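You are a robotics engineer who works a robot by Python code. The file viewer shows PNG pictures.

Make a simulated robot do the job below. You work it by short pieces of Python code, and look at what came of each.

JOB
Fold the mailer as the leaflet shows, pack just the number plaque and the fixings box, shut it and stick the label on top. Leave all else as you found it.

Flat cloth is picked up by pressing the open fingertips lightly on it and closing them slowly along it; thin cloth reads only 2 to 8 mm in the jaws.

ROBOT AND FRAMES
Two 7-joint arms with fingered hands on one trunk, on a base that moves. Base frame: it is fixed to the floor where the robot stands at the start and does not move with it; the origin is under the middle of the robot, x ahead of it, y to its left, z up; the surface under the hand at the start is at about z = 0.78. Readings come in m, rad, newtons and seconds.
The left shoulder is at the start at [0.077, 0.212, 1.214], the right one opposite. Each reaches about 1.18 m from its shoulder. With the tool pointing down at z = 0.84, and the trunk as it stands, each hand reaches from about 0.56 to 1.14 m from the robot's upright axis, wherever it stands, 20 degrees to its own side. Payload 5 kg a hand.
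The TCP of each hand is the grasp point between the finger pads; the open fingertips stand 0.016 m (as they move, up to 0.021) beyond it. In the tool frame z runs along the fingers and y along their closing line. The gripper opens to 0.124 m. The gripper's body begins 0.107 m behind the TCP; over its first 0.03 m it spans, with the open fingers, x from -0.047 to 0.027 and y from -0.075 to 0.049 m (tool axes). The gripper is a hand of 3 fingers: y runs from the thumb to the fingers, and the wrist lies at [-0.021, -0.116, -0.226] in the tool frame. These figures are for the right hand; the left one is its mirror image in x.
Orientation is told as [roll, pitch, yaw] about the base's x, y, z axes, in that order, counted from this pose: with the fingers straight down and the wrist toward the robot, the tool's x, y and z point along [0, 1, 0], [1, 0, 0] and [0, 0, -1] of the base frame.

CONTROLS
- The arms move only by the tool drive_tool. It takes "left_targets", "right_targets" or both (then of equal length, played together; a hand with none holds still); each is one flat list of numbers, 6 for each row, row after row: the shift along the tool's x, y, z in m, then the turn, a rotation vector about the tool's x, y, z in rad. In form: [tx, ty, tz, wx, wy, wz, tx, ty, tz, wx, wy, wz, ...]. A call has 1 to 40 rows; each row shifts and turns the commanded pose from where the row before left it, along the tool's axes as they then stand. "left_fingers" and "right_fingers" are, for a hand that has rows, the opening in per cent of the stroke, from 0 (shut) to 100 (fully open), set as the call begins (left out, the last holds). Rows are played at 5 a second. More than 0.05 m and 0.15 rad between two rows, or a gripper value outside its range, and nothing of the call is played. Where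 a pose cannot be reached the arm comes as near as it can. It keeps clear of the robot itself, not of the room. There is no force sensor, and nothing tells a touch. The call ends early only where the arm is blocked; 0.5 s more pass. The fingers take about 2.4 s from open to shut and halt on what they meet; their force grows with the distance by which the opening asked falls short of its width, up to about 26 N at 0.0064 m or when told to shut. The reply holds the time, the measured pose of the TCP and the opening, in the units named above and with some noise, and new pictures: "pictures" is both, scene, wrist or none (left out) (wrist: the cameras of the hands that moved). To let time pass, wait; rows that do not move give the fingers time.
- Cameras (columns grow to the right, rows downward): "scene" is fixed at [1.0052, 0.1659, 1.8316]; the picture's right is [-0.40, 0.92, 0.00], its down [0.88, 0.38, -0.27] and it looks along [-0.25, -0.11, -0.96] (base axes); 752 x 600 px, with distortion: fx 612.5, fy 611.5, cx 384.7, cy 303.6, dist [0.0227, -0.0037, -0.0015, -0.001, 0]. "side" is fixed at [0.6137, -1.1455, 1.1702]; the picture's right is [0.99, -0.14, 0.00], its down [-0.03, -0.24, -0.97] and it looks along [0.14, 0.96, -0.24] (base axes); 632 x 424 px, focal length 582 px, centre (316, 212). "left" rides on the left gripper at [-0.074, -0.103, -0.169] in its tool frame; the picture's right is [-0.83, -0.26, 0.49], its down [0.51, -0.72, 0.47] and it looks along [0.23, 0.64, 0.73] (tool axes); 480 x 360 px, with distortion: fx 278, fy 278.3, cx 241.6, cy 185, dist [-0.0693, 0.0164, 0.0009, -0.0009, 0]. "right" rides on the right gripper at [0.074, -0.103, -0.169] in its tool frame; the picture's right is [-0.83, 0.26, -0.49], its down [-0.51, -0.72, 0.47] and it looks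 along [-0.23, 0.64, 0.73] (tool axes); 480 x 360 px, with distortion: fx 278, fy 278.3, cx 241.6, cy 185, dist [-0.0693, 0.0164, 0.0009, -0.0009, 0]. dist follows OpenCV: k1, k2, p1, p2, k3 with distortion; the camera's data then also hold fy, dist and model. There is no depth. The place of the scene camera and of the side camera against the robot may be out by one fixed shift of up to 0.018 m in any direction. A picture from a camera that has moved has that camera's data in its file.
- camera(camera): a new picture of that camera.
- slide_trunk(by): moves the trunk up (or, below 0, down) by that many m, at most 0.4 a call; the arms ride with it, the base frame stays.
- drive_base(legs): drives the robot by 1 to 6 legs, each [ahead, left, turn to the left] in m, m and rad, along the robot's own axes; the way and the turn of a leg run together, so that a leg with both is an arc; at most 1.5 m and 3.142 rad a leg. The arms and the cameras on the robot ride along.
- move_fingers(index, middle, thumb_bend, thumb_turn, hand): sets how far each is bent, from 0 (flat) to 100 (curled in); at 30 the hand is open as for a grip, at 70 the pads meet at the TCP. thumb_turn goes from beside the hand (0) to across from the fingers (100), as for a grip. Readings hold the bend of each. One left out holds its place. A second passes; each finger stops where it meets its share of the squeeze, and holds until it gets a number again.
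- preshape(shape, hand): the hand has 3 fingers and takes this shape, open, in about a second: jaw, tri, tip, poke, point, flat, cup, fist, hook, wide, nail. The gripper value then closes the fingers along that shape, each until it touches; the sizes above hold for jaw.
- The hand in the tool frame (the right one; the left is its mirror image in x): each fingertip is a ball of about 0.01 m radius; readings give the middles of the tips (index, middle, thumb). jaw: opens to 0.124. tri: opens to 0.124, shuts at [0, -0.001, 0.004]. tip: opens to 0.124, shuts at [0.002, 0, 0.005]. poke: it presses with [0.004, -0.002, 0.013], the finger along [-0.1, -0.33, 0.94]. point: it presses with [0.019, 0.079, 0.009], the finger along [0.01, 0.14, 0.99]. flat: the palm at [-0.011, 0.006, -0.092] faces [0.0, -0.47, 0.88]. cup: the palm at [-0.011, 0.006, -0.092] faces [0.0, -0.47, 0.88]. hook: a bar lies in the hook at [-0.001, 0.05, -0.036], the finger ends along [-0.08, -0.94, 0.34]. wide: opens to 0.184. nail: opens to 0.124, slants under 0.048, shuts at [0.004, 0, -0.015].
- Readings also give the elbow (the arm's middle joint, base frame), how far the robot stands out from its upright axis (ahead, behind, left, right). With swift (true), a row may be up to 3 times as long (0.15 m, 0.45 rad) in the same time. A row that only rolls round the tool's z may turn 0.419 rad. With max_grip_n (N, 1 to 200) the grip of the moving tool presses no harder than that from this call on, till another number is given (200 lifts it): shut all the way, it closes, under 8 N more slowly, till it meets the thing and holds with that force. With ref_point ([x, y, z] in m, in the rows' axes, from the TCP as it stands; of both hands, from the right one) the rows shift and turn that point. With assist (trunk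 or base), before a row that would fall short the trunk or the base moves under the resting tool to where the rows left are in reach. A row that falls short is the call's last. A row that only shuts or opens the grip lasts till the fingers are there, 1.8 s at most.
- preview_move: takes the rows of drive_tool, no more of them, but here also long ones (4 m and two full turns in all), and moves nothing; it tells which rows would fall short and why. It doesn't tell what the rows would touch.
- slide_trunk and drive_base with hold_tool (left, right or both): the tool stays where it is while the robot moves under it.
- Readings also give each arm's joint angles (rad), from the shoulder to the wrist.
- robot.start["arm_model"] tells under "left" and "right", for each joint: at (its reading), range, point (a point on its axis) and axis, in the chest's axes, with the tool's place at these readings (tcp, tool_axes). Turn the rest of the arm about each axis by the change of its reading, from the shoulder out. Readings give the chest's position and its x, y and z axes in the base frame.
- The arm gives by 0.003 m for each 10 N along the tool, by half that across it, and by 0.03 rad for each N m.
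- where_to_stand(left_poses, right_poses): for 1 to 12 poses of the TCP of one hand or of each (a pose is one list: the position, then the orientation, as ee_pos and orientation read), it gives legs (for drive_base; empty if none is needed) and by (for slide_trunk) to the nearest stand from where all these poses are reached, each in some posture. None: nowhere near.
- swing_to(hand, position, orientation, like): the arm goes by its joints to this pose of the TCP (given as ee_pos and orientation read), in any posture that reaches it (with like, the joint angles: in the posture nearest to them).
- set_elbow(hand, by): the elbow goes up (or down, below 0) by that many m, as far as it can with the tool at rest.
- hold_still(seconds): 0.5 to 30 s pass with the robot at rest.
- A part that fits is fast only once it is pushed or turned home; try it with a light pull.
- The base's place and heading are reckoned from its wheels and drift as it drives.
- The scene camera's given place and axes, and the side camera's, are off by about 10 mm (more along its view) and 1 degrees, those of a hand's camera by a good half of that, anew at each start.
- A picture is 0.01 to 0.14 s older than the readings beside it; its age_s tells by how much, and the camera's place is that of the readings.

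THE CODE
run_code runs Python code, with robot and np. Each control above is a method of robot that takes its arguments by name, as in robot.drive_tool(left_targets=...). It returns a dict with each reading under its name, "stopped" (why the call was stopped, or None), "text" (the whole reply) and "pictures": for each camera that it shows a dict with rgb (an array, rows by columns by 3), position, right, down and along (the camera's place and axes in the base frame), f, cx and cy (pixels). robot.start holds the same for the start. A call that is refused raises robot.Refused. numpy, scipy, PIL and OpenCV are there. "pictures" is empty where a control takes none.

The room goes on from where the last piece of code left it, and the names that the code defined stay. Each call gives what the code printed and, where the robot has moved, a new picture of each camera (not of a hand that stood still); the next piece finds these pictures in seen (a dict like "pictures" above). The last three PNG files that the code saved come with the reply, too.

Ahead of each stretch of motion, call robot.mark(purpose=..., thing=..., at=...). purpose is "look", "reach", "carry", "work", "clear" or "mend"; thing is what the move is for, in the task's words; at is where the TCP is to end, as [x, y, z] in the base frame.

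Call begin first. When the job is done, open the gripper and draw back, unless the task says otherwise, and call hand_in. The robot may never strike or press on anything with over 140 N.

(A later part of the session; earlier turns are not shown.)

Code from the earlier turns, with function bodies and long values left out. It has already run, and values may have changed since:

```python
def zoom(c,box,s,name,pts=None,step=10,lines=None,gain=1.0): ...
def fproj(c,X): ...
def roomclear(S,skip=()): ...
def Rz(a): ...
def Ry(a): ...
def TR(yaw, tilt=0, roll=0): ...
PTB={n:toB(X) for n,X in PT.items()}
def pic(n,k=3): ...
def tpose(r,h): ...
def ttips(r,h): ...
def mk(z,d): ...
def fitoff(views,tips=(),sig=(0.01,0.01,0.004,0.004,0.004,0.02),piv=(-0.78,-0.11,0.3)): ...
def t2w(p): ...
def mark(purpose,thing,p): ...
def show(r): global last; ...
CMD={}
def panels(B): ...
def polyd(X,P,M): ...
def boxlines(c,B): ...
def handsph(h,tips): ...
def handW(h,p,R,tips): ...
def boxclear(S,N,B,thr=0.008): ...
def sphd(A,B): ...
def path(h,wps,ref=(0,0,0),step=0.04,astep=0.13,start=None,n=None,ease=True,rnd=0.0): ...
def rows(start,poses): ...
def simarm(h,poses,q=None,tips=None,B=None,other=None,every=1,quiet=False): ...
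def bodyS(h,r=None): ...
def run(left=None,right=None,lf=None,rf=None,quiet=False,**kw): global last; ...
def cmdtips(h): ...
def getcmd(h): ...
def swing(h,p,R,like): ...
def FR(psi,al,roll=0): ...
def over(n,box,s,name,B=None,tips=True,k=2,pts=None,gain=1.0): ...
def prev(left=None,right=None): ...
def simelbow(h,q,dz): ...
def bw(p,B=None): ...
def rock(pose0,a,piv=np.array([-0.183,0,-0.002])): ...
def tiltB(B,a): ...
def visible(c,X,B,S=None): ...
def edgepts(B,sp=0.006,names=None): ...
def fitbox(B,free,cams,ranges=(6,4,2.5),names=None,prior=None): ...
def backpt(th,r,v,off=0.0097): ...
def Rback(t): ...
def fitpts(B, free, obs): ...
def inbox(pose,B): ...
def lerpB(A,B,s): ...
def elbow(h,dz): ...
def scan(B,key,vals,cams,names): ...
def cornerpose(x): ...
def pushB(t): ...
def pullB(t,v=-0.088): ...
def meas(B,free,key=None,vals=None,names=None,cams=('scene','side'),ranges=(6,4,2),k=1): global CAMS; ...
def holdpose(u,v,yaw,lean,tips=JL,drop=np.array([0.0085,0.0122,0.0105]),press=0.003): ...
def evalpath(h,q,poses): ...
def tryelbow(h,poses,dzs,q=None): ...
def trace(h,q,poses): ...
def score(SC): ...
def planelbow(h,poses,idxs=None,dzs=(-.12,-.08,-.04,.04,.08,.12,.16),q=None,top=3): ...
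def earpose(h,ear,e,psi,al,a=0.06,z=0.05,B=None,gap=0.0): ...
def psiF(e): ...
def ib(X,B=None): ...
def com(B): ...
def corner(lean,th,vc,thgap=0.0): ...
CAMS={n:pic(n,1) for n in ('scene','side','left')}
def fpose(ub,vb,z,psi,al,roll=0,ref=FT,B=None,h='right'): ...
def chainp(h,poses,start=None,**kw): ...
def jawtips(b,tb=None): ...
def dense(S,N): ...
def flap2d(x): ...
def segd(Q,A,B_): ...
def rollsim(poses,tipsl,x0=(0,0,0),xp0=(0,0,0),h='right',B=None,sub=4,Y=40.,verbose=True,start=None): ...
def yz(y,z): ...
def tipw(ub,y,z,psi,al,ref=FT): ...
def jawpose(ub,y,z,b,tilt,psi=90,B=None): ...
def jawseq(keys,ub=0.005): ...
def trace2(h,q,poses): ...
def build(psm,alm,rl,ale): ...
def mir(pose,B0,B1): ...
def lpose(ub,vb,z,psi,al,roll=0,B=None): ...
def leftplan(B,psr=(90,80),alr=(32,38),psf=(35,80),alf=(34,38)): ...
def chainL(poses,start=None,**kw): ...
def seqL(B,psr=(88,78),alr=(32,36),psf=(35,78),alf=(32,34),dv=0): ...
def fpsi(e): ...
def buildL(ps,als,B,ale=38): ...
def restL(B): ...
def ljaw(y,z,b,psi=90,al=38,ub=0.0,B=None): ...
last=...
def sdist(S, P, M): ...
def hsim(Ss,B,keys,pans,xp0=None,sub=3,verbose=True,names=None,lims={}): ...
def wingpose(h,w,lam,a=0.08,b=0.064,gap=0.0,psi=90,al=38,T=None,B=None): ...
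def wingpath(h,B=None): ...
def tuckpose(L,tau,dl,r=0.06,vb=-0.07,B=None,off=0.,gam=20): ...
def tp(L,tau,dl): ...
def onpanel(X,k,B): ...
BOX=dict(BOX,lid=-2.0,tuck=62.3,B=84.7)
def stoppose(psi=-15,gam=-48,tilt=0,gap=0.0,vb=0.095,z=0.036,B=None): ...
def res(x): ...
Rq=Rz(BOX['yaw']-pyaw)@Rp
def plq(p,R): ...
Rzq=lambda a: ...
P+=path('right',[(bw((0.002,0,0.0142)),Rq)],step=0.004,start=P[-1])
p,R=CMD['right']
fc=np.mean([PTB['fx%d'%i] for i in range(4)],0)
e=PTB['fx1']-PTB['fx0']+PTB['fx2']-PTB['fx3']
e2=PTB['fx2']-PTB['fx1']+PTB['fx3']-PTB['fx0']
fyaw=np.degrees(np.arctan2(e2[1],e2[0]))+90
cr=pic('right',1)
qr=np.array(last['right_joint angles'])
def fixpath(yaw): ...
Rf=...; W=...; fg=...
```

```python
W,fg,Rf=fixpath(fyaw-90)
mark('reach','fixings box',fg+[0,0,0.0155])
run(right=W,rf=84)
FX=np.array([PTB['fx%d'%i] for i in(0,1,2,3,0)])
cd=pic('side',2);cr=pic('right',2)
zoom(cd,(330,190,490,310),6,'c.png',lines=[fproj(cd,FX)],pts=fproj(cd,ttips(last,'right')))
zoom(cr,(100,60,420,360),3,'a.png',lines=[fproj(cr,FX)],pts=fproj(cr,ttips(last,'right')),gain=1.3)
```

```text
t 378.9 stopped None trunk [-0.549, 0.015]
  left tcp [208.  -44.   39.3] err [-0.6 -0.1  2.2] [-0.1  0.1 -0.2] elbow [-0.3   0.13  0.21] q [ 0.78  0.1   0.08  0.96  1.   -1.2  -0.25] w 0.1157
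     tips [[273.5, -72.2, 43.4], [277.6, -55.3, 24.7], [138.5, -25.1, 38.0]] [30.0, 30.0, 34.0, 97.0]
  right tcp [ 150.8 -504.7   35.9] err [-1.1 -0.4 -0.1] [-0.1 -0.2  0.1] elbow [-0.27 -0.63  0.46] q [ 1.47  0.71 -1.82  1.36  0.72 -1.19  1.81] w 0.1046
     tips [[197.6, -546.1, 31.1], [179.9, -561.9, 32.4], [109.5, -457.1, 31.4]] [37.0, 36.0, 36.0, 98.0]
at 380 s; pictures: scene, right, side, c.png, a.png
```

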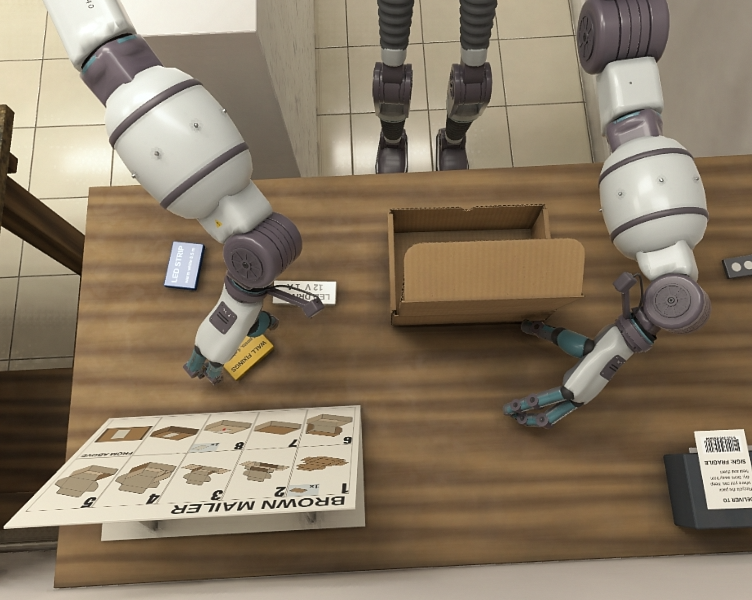

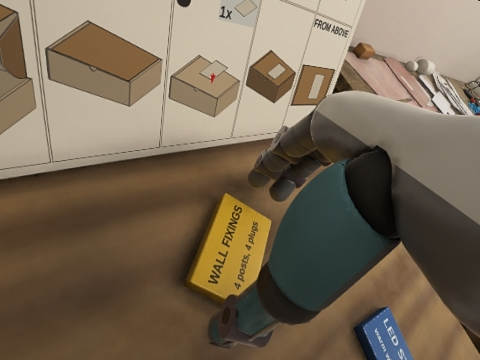

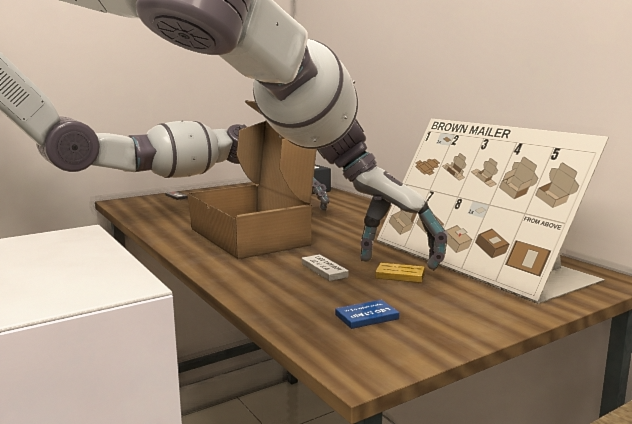

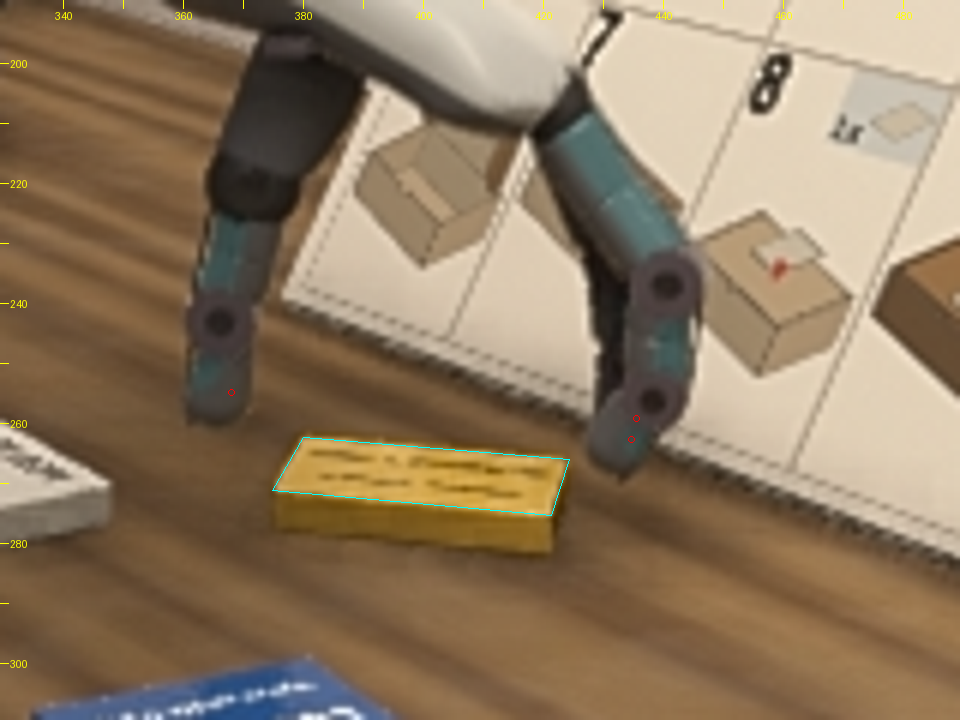

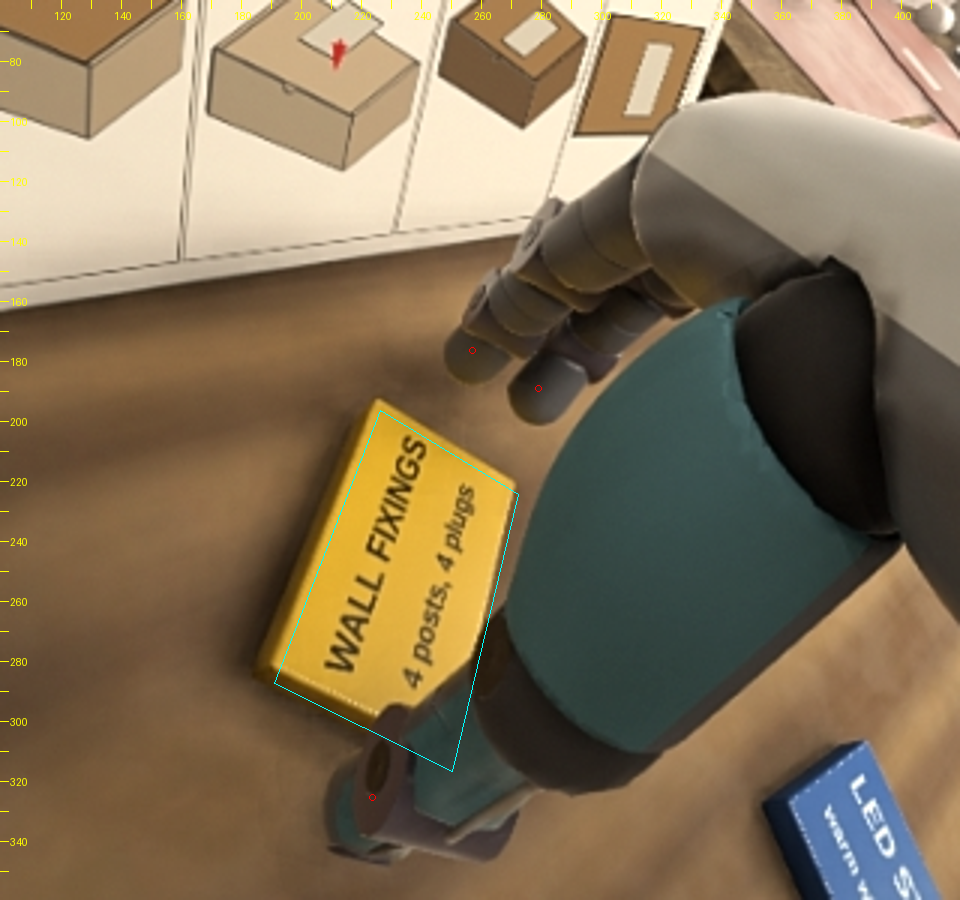

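```python
t=fg+Rf[:,1]*0.002;t[2]=0.0145
run(right=path('right',[(t,Rf)],step=0.008),quiet=True)
run(right=[CMD['right']],rf=0)
mark('carry','fixings box',bw((0,0,0.022)))
run(right=[CMD['right']]*2+path('right',[(t+[0,0,0.03],Rf)],step=0.01))
cd=pic('side',1);cr=pic('right',1)
zoom(cd,(330,190,490,310),6,'c.png',lines=[fproj(cd,FX)],pts=fproj(cd,ttips(last,'right')))
```

```text
t 384.4 stopped None trunk [-0.549, 0.015]
  left tcp [207.5 -44.   38.7] err [-1.  -0.1  1.6] [-0.1  0.1 -0.2] elbow [-0.3   0.13  0.21] q [ 0.78  0.1   0.08  0.96  1.   -1.2  -0.25] w 0.1157
     tips [[273.0, -72.2, 42.8], [277.1, -55.3, 24.1], [138.1, -25.1, 37.4]] [30.0, 30.0, 34.0, 97.0]
  right tcp [ 151.4 -506.6   13.9] err [-1.7 -0.9 -0.6] [-0.1  0.1 -0.1] elbow [-0.27 -0.63  0.45] q [ 1.44  0.69 -1.82  1.31  0.7  -1.16  1.81] w 0.0809
     tips [[188.1, -536.0, 8.6], [170.8, -552.9, 9.5], [114.8, -464.9, 9.5]] [47.0, 46.0, 42.0, 99.0]
t 386.4 stopped None trunk [-0.549, 0.015]
  left tcp [206.7 -43.9  37.2] err [-1.8  0.   0.1] [-0.1  0.1 -0.2] elbow [-0.3   0.13  0.21] q [ 0.78  0.1   0.08  0.95  1.   -1.19 -0.25] w 0.1157
     tips [[272.2, -72.0, 41.3], [276.3, -55.2, 22.6], [137.2, -25.0, 35.9]] [30.0, 30.0, 34.0, 97.0]
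  right tcp [ 152.6 -505.6   43.6] err [-0.5  0.1 -0.9] [-0.1  0.1 -0.1] elbow [-0.27 -0.64  0.47] q [ 1.47  0.72 -1.81  1.36  0.72 -1.2   1.8 ] w 0.0795
     tips [[188.3, -535.3, 39.3], [170.0, -551.2, 39.7], [117.6, -464.3, 39.5]] [47.0, 47.0, 42.0, 99.0]
at 387 s; pictures: scene, right, side, c.png
```

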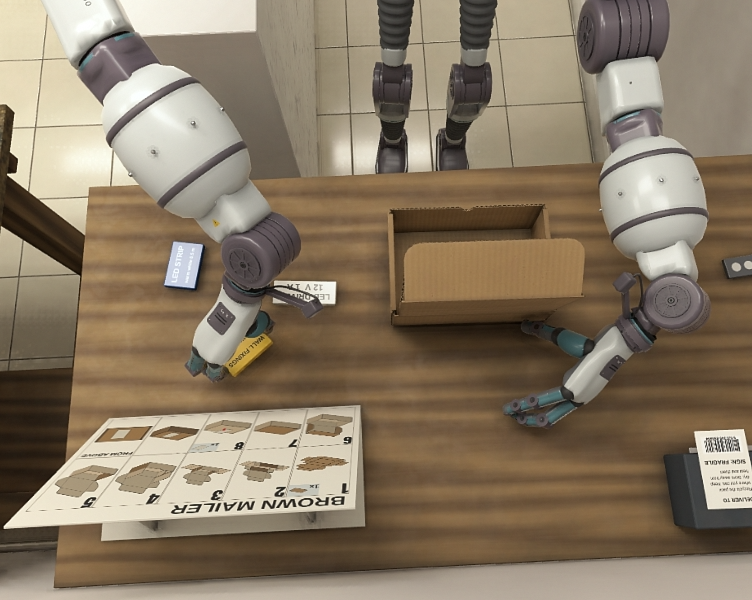

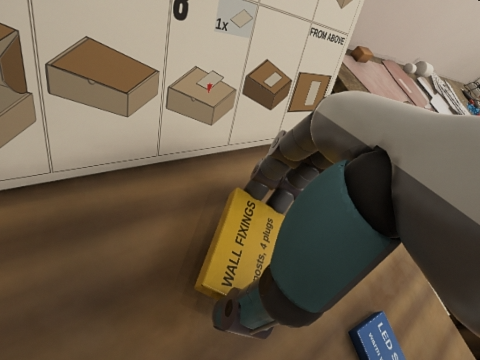

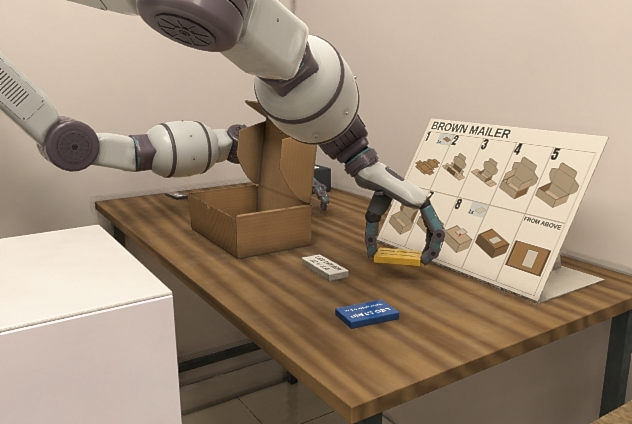

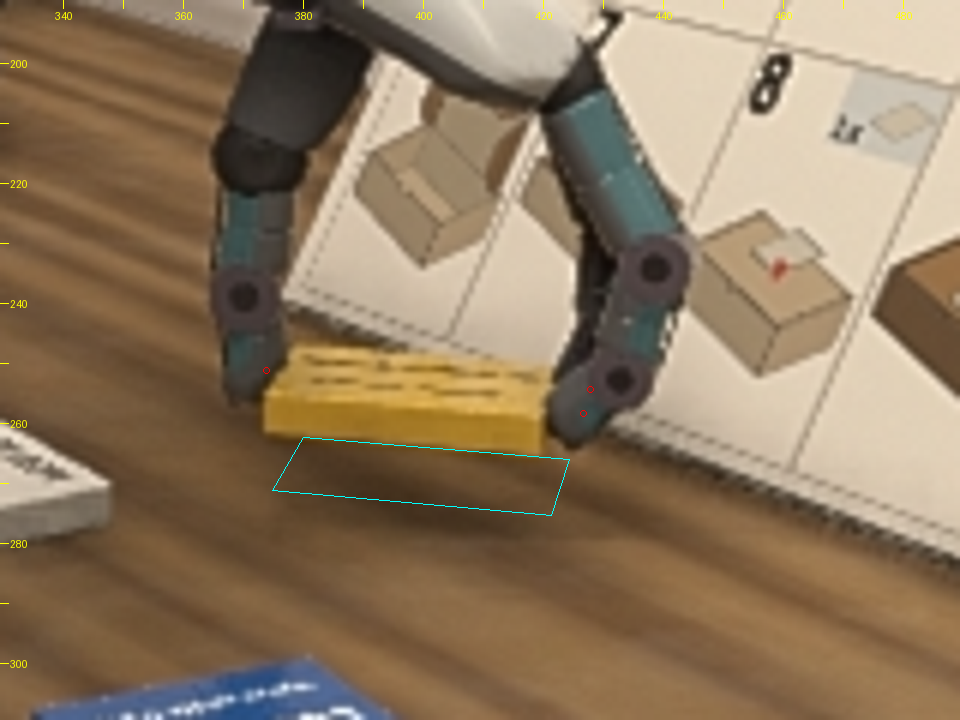

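```python
p,R=CMD['right']
Rq=Rz(BOX['yaw']-(fyaw-90))@Rf
C=path('right',[(p+[-0.02,0.03,0.045],Rz(8)@Rf),(bw((-0.06,-0.22,0.125)),Rz(-6)@Rq),(bw((-0.072,-0.06,0.127)),Rq),(bw((-0.01,0,0.112)),Rq),(bw((0.003,0,0.07)),Rq),(bw((0.003,0,0.032)),Rq)],step=0.036,astep=0.11,rnd=1.0)
C+=path('right',[(bw((0.003,0,0.0222)),Rq)],step=0.005,start=C[-1])
tp_=np.array(last['right_fingertips']);mn=9
for i,(a,b) in enumerate(C):
    S2,N=handW('right',a,b,tp_);o=boxclear(S2,N,BOX,0.02);o.pop('base',None)
    if o:print(i,o);mn=min(mn,min(float(x.split()[-1]) for x in o.values()))
print(len(C),evalpath('right',np.array(last['right_joint angles']),C)[1])
if mn>=9:
    run(right=C)
    cr=pic('right',1);zoom(cr,(0,0,480,360),2,'a.png',gain=2.0)
```

```text
11 {'wR': 'mid 17'}
13 {'F': 'thbT 18'}
14 {'F': 'thbT 15'}
16 {'B': 'mid 14', 'lid': 'mid 14'}
17 {'B': 'mid 12', 'lid': 'mid 14'}
18 {'B': 'mid 12', 'lid': 'mid 15'}
19 {'F': 'thb 20', 'B': 'mid 11', 'lid': 'mid 16'}
20 clear 164 lim 0.40 err 0 j6 1.16 dq 0.11 el [-0.21 -0.52  0.43]
t 393.3 stopped None trunk [-0.549, 0.015]
  left tcp [206.  -43.4  36.1] err [-2.5  0.5 -1. ] [-0.1  0.1 -0.2] elbow [-0.3   0.13  0.22] q [ 0.78  0.1   0.08  0.95  1.   -1.19 -0.26] w 0.1157
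     tips [[271.5, -71.6, 40.2], [275.6, -54.7, 21.5], [136.6, -24.5, 34.8]] [30.0, 30.0, 34.0, 97.0]
  right tcp [  28.1 -119.7   25.2] err [-0.1 -0.6  3. ] [ 0.1 -0.3 -0.1] elbow [-0.21 -0.53  0.43] q [ 1.42  0.44 -1.88  1.72  0.46 -1.17  1.64] w 0.078
     tips [[74.0, -112.6, 21.1], [73.8, -136.9, 21.4], [-26.2, -120.4, 21.0]] [47.0, 47.0, 43.0, 99.0]
at 394 s; pictures: scene, right, side, a.png
```

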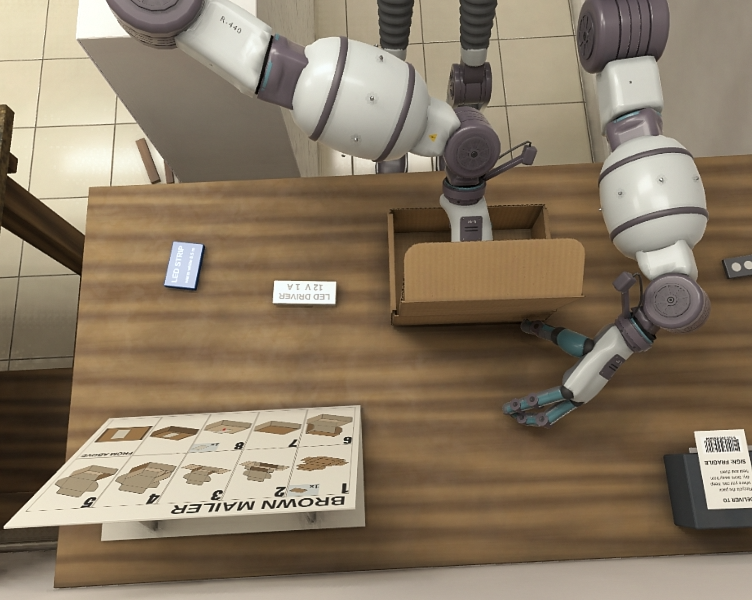

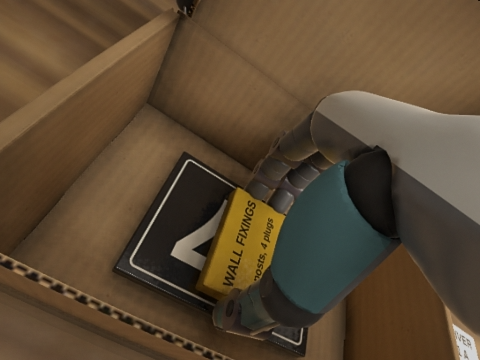

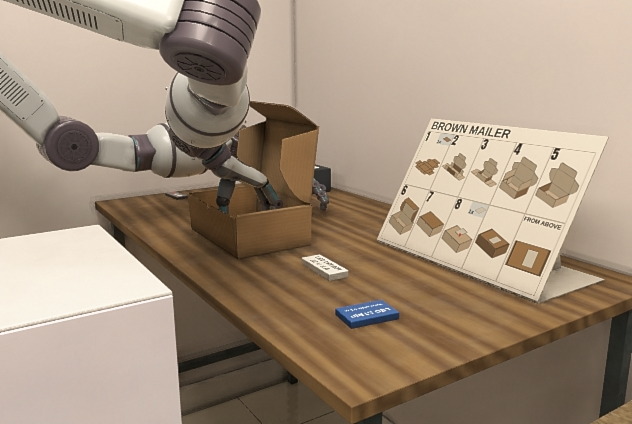

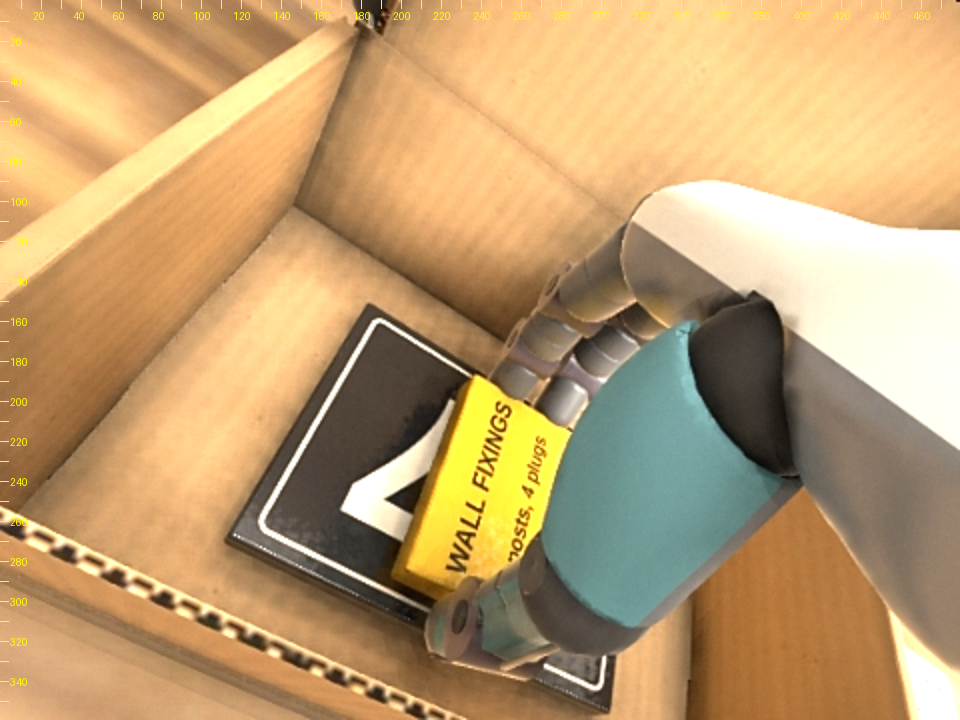

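```python
cs=pic('scene',2);cd=pic('side',2)
B2={k:float(v) for k,v in fitbox(dict(BOX),['u','v','yaw','B','lid','tuck'],[cs,cd],ranges=(3,2)).items()}
BOX=dict(B2)
zoom(cs,(490,290,590,370),10,'a.png',lines=boxlines(cs,BOX),pts=fproj(cs,ttips(last,'left')))
OFF=np.array([-0.004,0,-0.002])
e_=lambda a:np.array([np.cos(np.radians(a)),np.sin(np.radians(a))])
def hingeH(B): return np.array([0.0863,-0.001])+0.0882*e_(B['B'])
TO=jawtips(30);TC=jawtips(30,70)
def fingpose(L,a0,tilt,gap=0.,vb=0.015,B=None,T=TO):
    B=BOX if B is None else B;c=hingeH(B)+(0.169-a0)*e_(L)+(0.0108+gap)*e_(L-90);R=Rz(B['yaw'])@TR(0,tilt)
    return bw((c[0],vb,c[1]),B)-R@((T[0]+T[1])/2)-OFF,R
def cornpose(L,tau,r=0.05,gap=0.,vb=0.015,B=None,T=TC):
    B=BOX if B is None else B;H=hingeH(B);th=H+0.169*e_(L)+r*e_(L+tau)+(0.0108+gap)*e_(L+tau-90)
    d=((T[0]+T[1])/2-T[2])[1:];s=np.linalg.norm(d);n=(th-H)@e_(L-90);a=(th-H)@e_(L)-np.sqrt(s*s-(0.0108-n)**2)
    f=H+a*e_(L)+0.0108*e_(L-90);w=f-th;tilt=np.degrees(np.arctan2(w[1],w[0])+np.arctan2(d[1],d[0]))
    return fingpose(L,0.169-a,tilt,vb=vb,B=B,T=T),0.169-a,tilt
def BL(L,tau,B=None): B=BOX if B is None else B;return dict(B,lid=L-B['B'],tuck=tau)
L0=BOX['B']+BOX['lid'];print(L0,BOX['tuck'])
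for L,tau in[(135,62),(138,72),(141,83),(144,93),(147,100),(152,100),(157,99),(160,97)]:
    ps_,a0,t=cornpose(L,tau);b=BL(L,tau);S,N=handW('right',ps_[0]+OFF,ps_[1],TC);tip=ib(panels(b)['tuck'][0][3])
    print(L,tau,'a0 %.0f tilt %.0f'%(a0*1000,t),'tip',np.round(tip[[0,2]]*1000),boxclear(S,N,b,0.015))
print('front top',np.round(ib(panels(BOX)['F'][0][1])*1000))
```

```text
fit {'u': np.float64(26.3), 'v': np.float64(-119.5), 'yaw': np.float64(-1.4), 'B': np.float64(85.8), 'lid': np.float64(-3.6), 'tuck': np.float64(62.8)} n [596, 659] med 0.5
82.25316942673845 62.765236724134795
135 62 a0 33 tilt -8 tip [-104.  183.] {'lid': 'midT -1', 'tuck': 'thbT -0'}
138 72 a0 36 tilt 0 tip [-103.  160.] {'lid': 'midT -1', 'tuck': 'thbT -0'}
141 83 a0 41 tilt 7 tip [-97. 137.] {'lid': 'midT -0', 'tuck': 'thbT -0'}
144 93 a0 47 tilt 12 tip [-88. 118.] {'lid': 'midT -0', 'tuck': 'thbT -0'}
147 100 a0 52 tilt 16 tip [-81. 104.] {'lid': 'midT -0', 'tuck': 'thbT -0'}
152 100 a0 52 tilt 21 tip [-82.  89.] {'lid': 'midT -0', 'tuck': 'thbT -0'}
157 99 a0 51 tilt 26 tip [-82.  74.] {'F': 'thbT 10', 'lid': 'midT -0', 'tuck': 'thbT -0'}
160 97 a0 50 tilt 29 tip [-84.  66.] {'F': 'thbT 2', 'lid': 'midT -0', 'tuck': 'thbT -0'}
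front top [ -93. -130.   87.]
at 396 s; pictures: a.png
```

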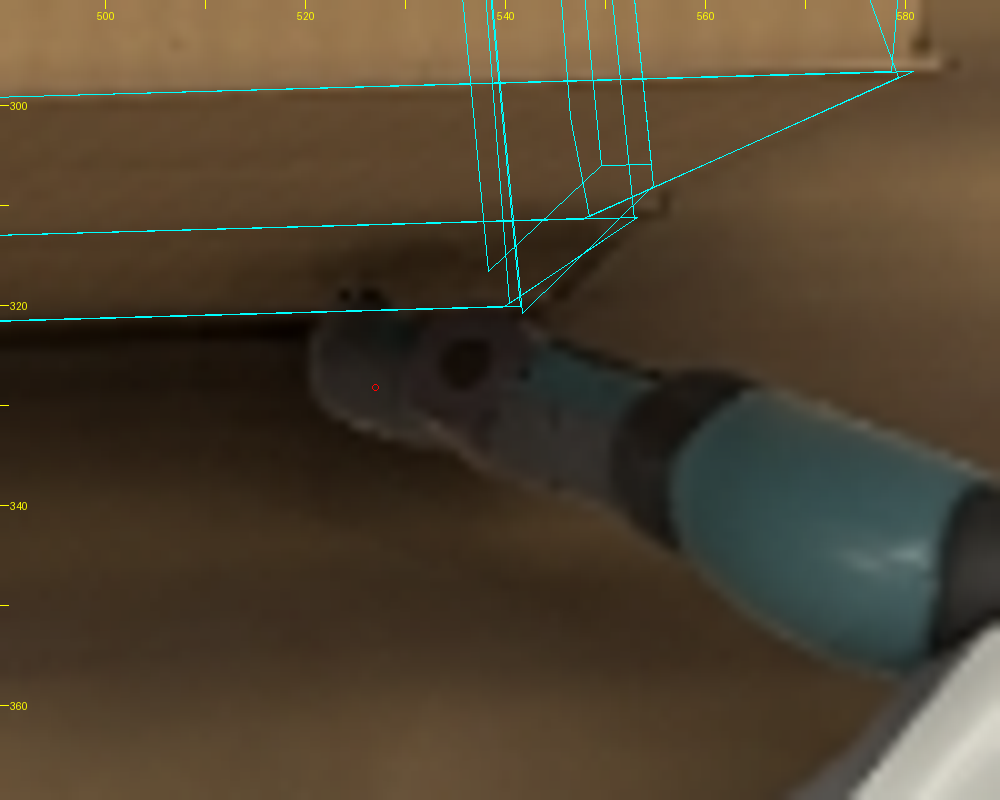

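```python
BOX=dict(BOX,u=0.0258,yaw=-1.1,B=85.2,lid=-2.9)
p,R=CMD['right']
mark('clear','fixings box',bw((0,0,0.105)))
run(right=[(p+[0,0,0.002],R),(p+[0,0,0.003],R)],rf=78,quiet=True);print(last['right_gripper_width'],last['right_bend'])
run(right=path('right',[(bw((0,0.003,0.10)),R)],step=0.03),quiet=True)
cr=pic('right',1);zoom(cr,(0,0,480,360),2,'a.png',gain=1.8)
L0=BOX['B']+BOX['lid'];Rm=Rz(BOX['yaw'])@TR(0)
f0=fingpose(L0,0.019,0,gap=0.007)
print(ib(f0[0]))
A=path('right',[(bw((-0.03,0.006,0.15)),Rm),(bw((-0.065,0.01,0.23)),Rm),(bw((-0.06,0.015,0.335)),Rm),(bw((0.03,0.015,0.335)),Rm),(f0[0]+[0.004,0,0.04],Rm),f0],rnd=0.7)
S1=[(L0,0.019,0),(95,0.023,-2),(108,0.026,-4),(121,0.0295,-6),(135,0.033,-8)]
F1=chainp('right',[fingpose(*x) for x in S1],start=A[-1],step=0.02)
print(len(A),len(F1))
for i,(a,b) in enumerate(A):
    S2,N=handW('right',a+OFF,b,TO);o=boxclear(S2,N,BOX,0.025)
    if o:print(i,o)
q=simarm('right',A,other=bodyS('left'),tips=TO,every=4)
q=simarm('right',[(a+OFF,b) for a,b in[fingpose(*x) for x in S1]],q=q,other=bodyS('left'),tips=TO,B=[BL(x[0],62.5) for x in S1]);print(np.round(q,2))
S3=[(135,62.5),(138,72),(141,83),(144,93),(147,100),(152,100),(157,99)]
q=simarm('right',[cornpose(*x)[0] for x in S3]+[fingpose(170,0.05,20),fingpose(181,0.05,12)],q=q,other=bodyS('left'),tips=TC);print(np.round(q,2))
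```

```text
0.0826 [46.0, 45.0, 41.0, 99.0]
[0.064 0.019 0.239]
13 8
0 {'F': 'thbT 15', 'lid': 'mid 24'}
7 {'tuck': 'midT 19'}
8 {'tuck': 'midT 25'}
10 {'lid': 'midT 21', 'tuck': 'midT 19'}
11 {'lid': 'idxT 6', 'tuck': 'idxT 6'}
12 {'lid': 'idx 3', 'tuck': 'idx 3'}
 0 e0 el[-0.21 -0.54  0.47] lim0.64 arm 257 table hand 104 table other 101
 4 e0 el[-0.21 -0.56  0.54] lim0.41 arm 324 cab hand 240 table other 157
 8 e0 el[-0.2  -0.55  0.59] lim0.56 arm 353 cab hand 303 lf3 other 169
12 e0 el[-0.19 -0.53  0.54] lim0.73 arm 322 cab hand 227 table other 127
 0 e0 el[-0.19 -0.53  0.54] lim0.71 arm 321 cab hand 225 table other 125 {'lid': 'idx -3', 'tuck': 'idx -3'}
 1 e0 el[-0.19 -0.54  0.54] lim0.65 arm 322 cab hand 225 table other 123 {'lid': 'idxT -0', 'tuck': 'idx 1'}
 2 e0 el[-0.2  -0.54  0.54] lim0.59 arm 320 cab hand 218 table other 127 {'lid': 'midT -0', 'tuck': 'idx 8'}
 3 e0 el[-0.2  -0.55  0.53] lim0.54 arm 315 cab hand 203 table other 135 {'lid': 'midT -0'}
 4 e0 el[-0.2  -0.55  0.52] lim0.51 arm 307 cab hand 182 table other 145 {'lid': 'midT -1'}
[ 1.62  0.5  -1.73  2.    0.85 -1.4   1.57]
 0 e0 el[-0.2  -0.55  0.52] lim0.51 arm 308 cab hand 184 table other 143
 1 e0 el[-0.2  -0.55  0.51] lim0.45 arm 298 cab hand 178 table other 146
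 2 e0 el[-0.21 -0.55  0.49] lim0.42 arm 276 cab hand 160 table other 139
 3 e0 el[-0.21 -0.54  0.47] lim0.41 arm 254 cab hand 144 table other 124
 4 e0 el[-0.21 -0.54  0.46] lim0.42 arm 238 cab hand 131 table other 113
 5 e0 el[-0.21 -0.54  0.44] lim0.42 arm 216 cab hand 116 table other 99
 6 e0 el[-0.22 -0.53  0.43] lim0.43 arm 196 cab hand 101 table other 91
 7 e0 el[-0.22 -0.53  0.43] lim0.43 arm 196 cab hand 84 table other 90
 8 e0 el[-0.22 -0.54  0.43] lim0.45 arm 206 cab hand 73 table other 94
[ 1.43  0.47 -1.95  2.06  0.2  -1.46  1.87]
at 399 s; pictures: scene, right, side, a.png
```

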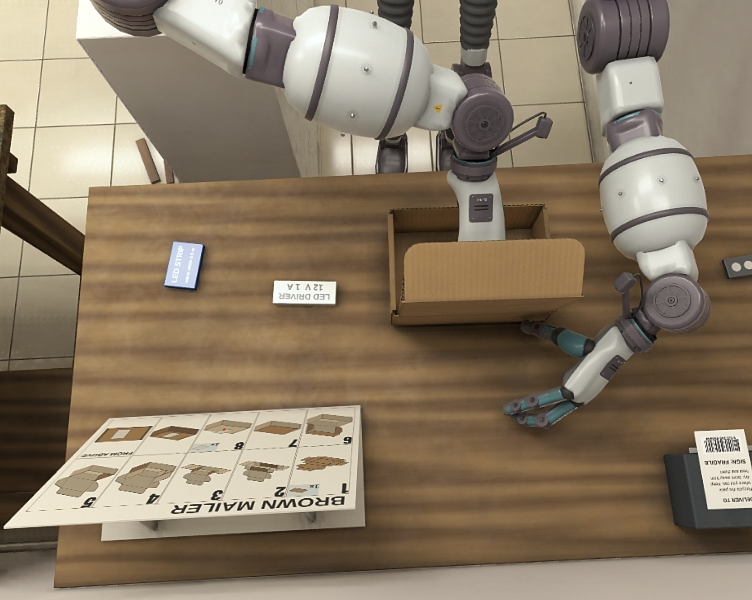

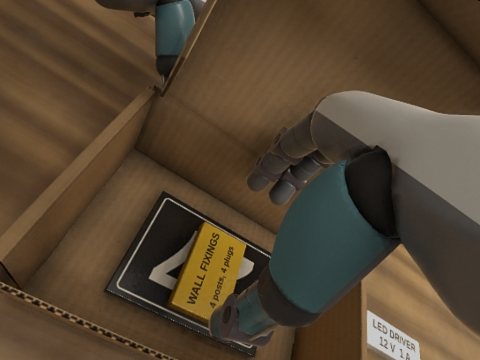

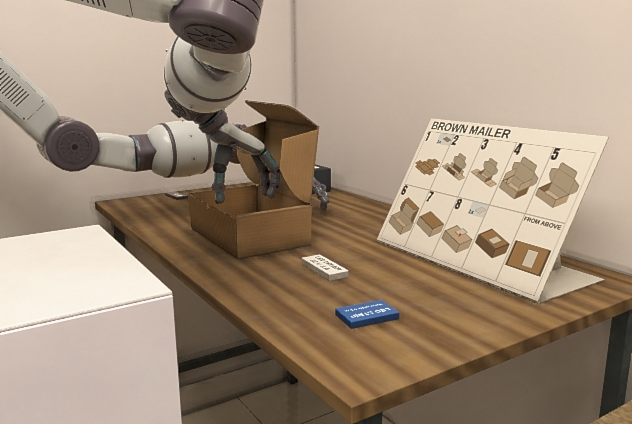

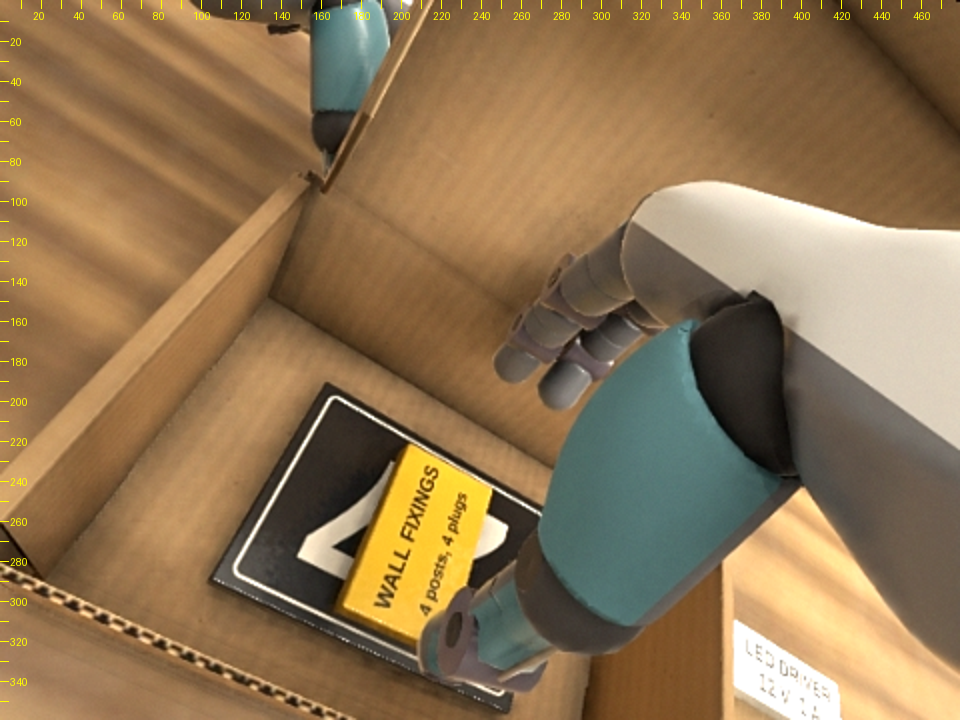

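```python
mark('reach','lid of the mailer',f0[0])
run(right=A,rf=100,quiet=True)
mark('work','lid of the mailer',fingpose(181,0.05,12)[0])
run(right=chainp('right',[fingpose(*x) for x in S1[:4]],step=0.018))
B2=meas(BL(121,62.5),['u','v','yaw','B','lid','tuck','pitch'],ranges=(6,4,2),k=1)
zoom(CAMS['scene'],(300,130,670,350),3,'b.png',lines=boxlines(CAMS['scene'],B2))
zoom(CAMS['side'],(160,50,400,280),4,'c.png',lines=boxlines(CAMS['side'],B2),pts=fproj(CAMS['side'],ttips(last,'right')))
```

```text
t 403.7 stopped None trunk [-0.549, 0.015]
  left tcp [206.1 -44.7  37. ] err [-2.4 -0.8 -0.1] [-0.   0.2 -0.2] elbow [-0.29  0.13  0.21] q [ 0.78  0.1   0.08  0.95  1.   -1.19 -0.26] w 0.1157
     tips [[271.6, -72.8, 41.0], [275.7, -56.0, 22.3], [136.6, -25.8, 35.8]] [30.0, 30.0, 34.0, 97.0]
  right tcp [ -10.7 -100.8  226. ] err [-1.5 -0.5  0.4] [ 0.2 -0.3  0.2] elbow [-0.2  -0.55  0.53] q [ 1.65  0.5  -1.72  1.97  0.86 -1.38  1.55] w 0.1159
     tips [[60.4, -93.4, 214.4], [60.5, -118.1, 213.1], [-82.5, -99.3, 231.8]] [31.0, 30.0, 34.0, 97.0]
fit {'u': np.float64(26.3), 'v': np.float64(-119.1), 'yaw': np.float64(-1.2), 'B': np.float64(89.8), 'lid': np.float64(26.3), 'tuck': np.float64(62.9), 'pitch': np.float64(-1.3)} n [521, 653] med 0.44
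at 404 s; pictures: scene, right, side, b.png, c.png
```

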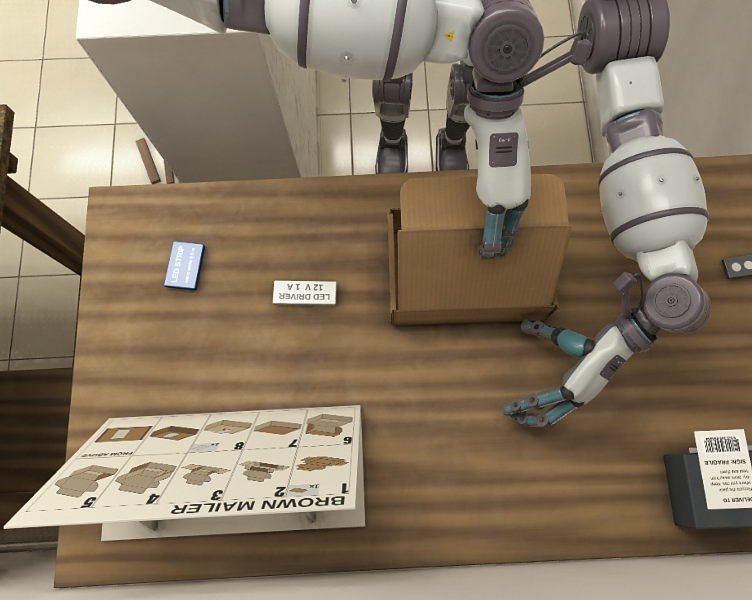

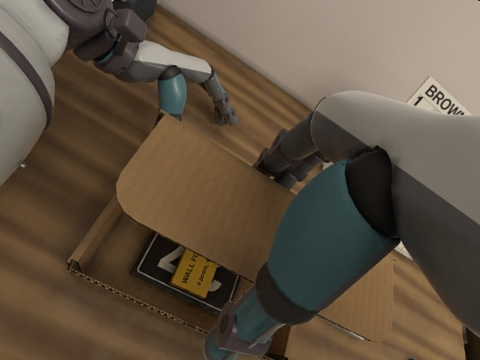

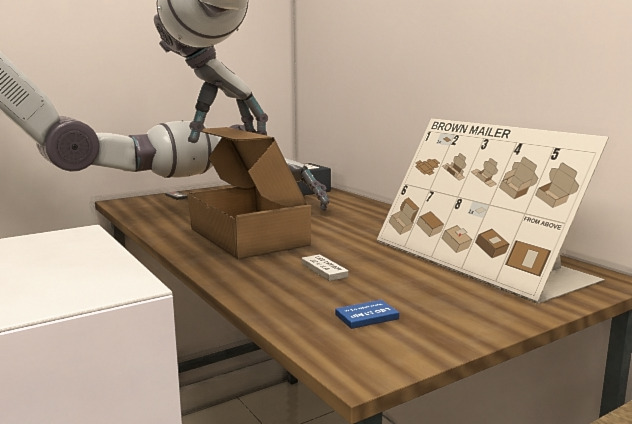

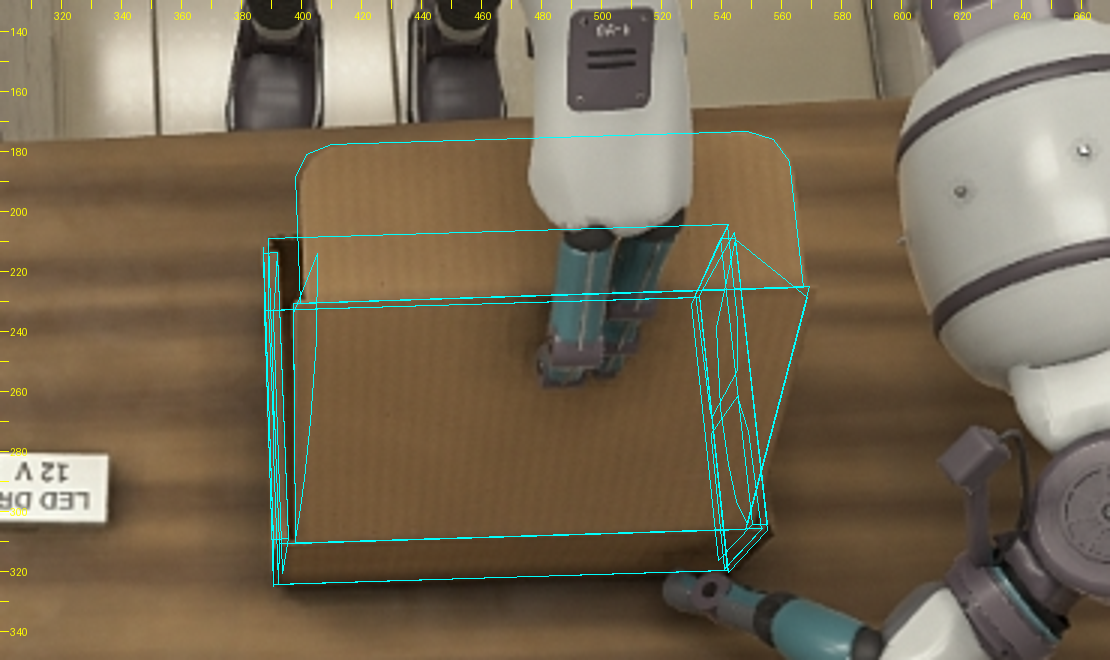

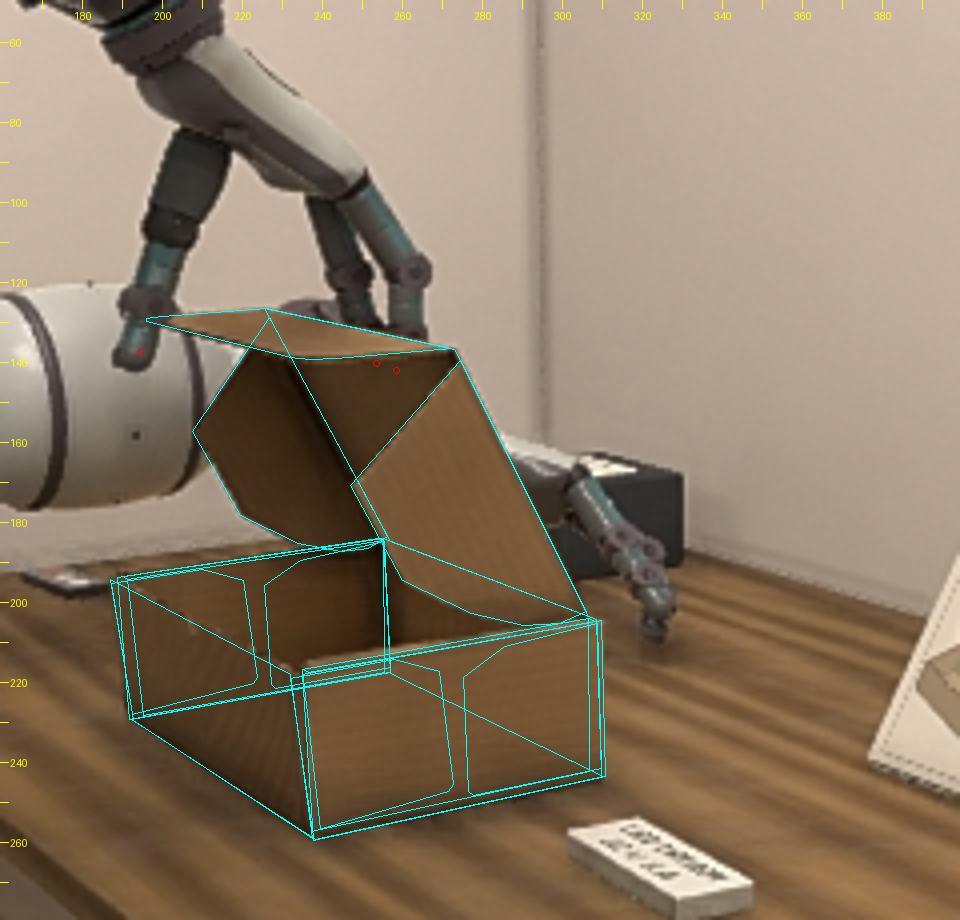

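```python
B2=dict(B2,pitch=0.,B=90.5,lid=27.)
B2={k:float(v) for k,v in fitbox(B2,['u','v','yaw','B','lid','tuck'],list(CAMS.values()),ranges=(3,2)).items()}
print(np.round(onpanel(ttips(last,'right')+OFF,'lid',B2)-[343.5,0,0],1))
BOX=dict(B2,B=90.)
P=chainp('right',[fingpose(127,0.035,-7),fingpose(135,0.035,-9.5)],step=0.014)
run(right=P,quiet=True)
B2=meas(BL(135,62.8),['u','B','lid','tuck'],ranges=(4,2),k=1)
p,R=tpose(last,'right')
print('fingers',np.round(onpanel(ttips(last,'right')+OFF,'lid',B2)-[343.5,0,0],1)[:2],'thumb when in',np.round(onpanel(p+R@TC[2]+OFF,'tuck',B2)-[343.5,0,0],1))
zoom(CAMS['side'],(160,50,400,280),4,'c.png',lines=boxlines(CAMS['side'],B2),pts=fproj(CAMS['side'],np.r_[ttips(last,'right'),[p+R@TC[2]]]+OFF))
```

```text
fit {'u': np.float64(25.4), 'v': np.float64(-119.1), 'yaw': np.float64(-1.2), 'B': np.float64(91.0), 'lid': np.float64(26.0), 'tuck': np.float64(62.2)} n [521, 653] med 0.5
[[-32.8  26.3  -8.2]
 [-34.1   1.7  -8.2]
 [ 47.4  17.4 111.2]]
fit {'u': np.float64(17.4), 'B': np.float64(81.5), 'lid': np.float64(52.0), 'tuck': np.float64(62.2)} n [402, 446] med 0.66
fingers [[-25.   27.4   1.6]
 [-32.7   3.3  -4.6]] thumb when in [55.6 19.6 -9.8]
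at 408 s; pictures: scene, right, side, c.png
```

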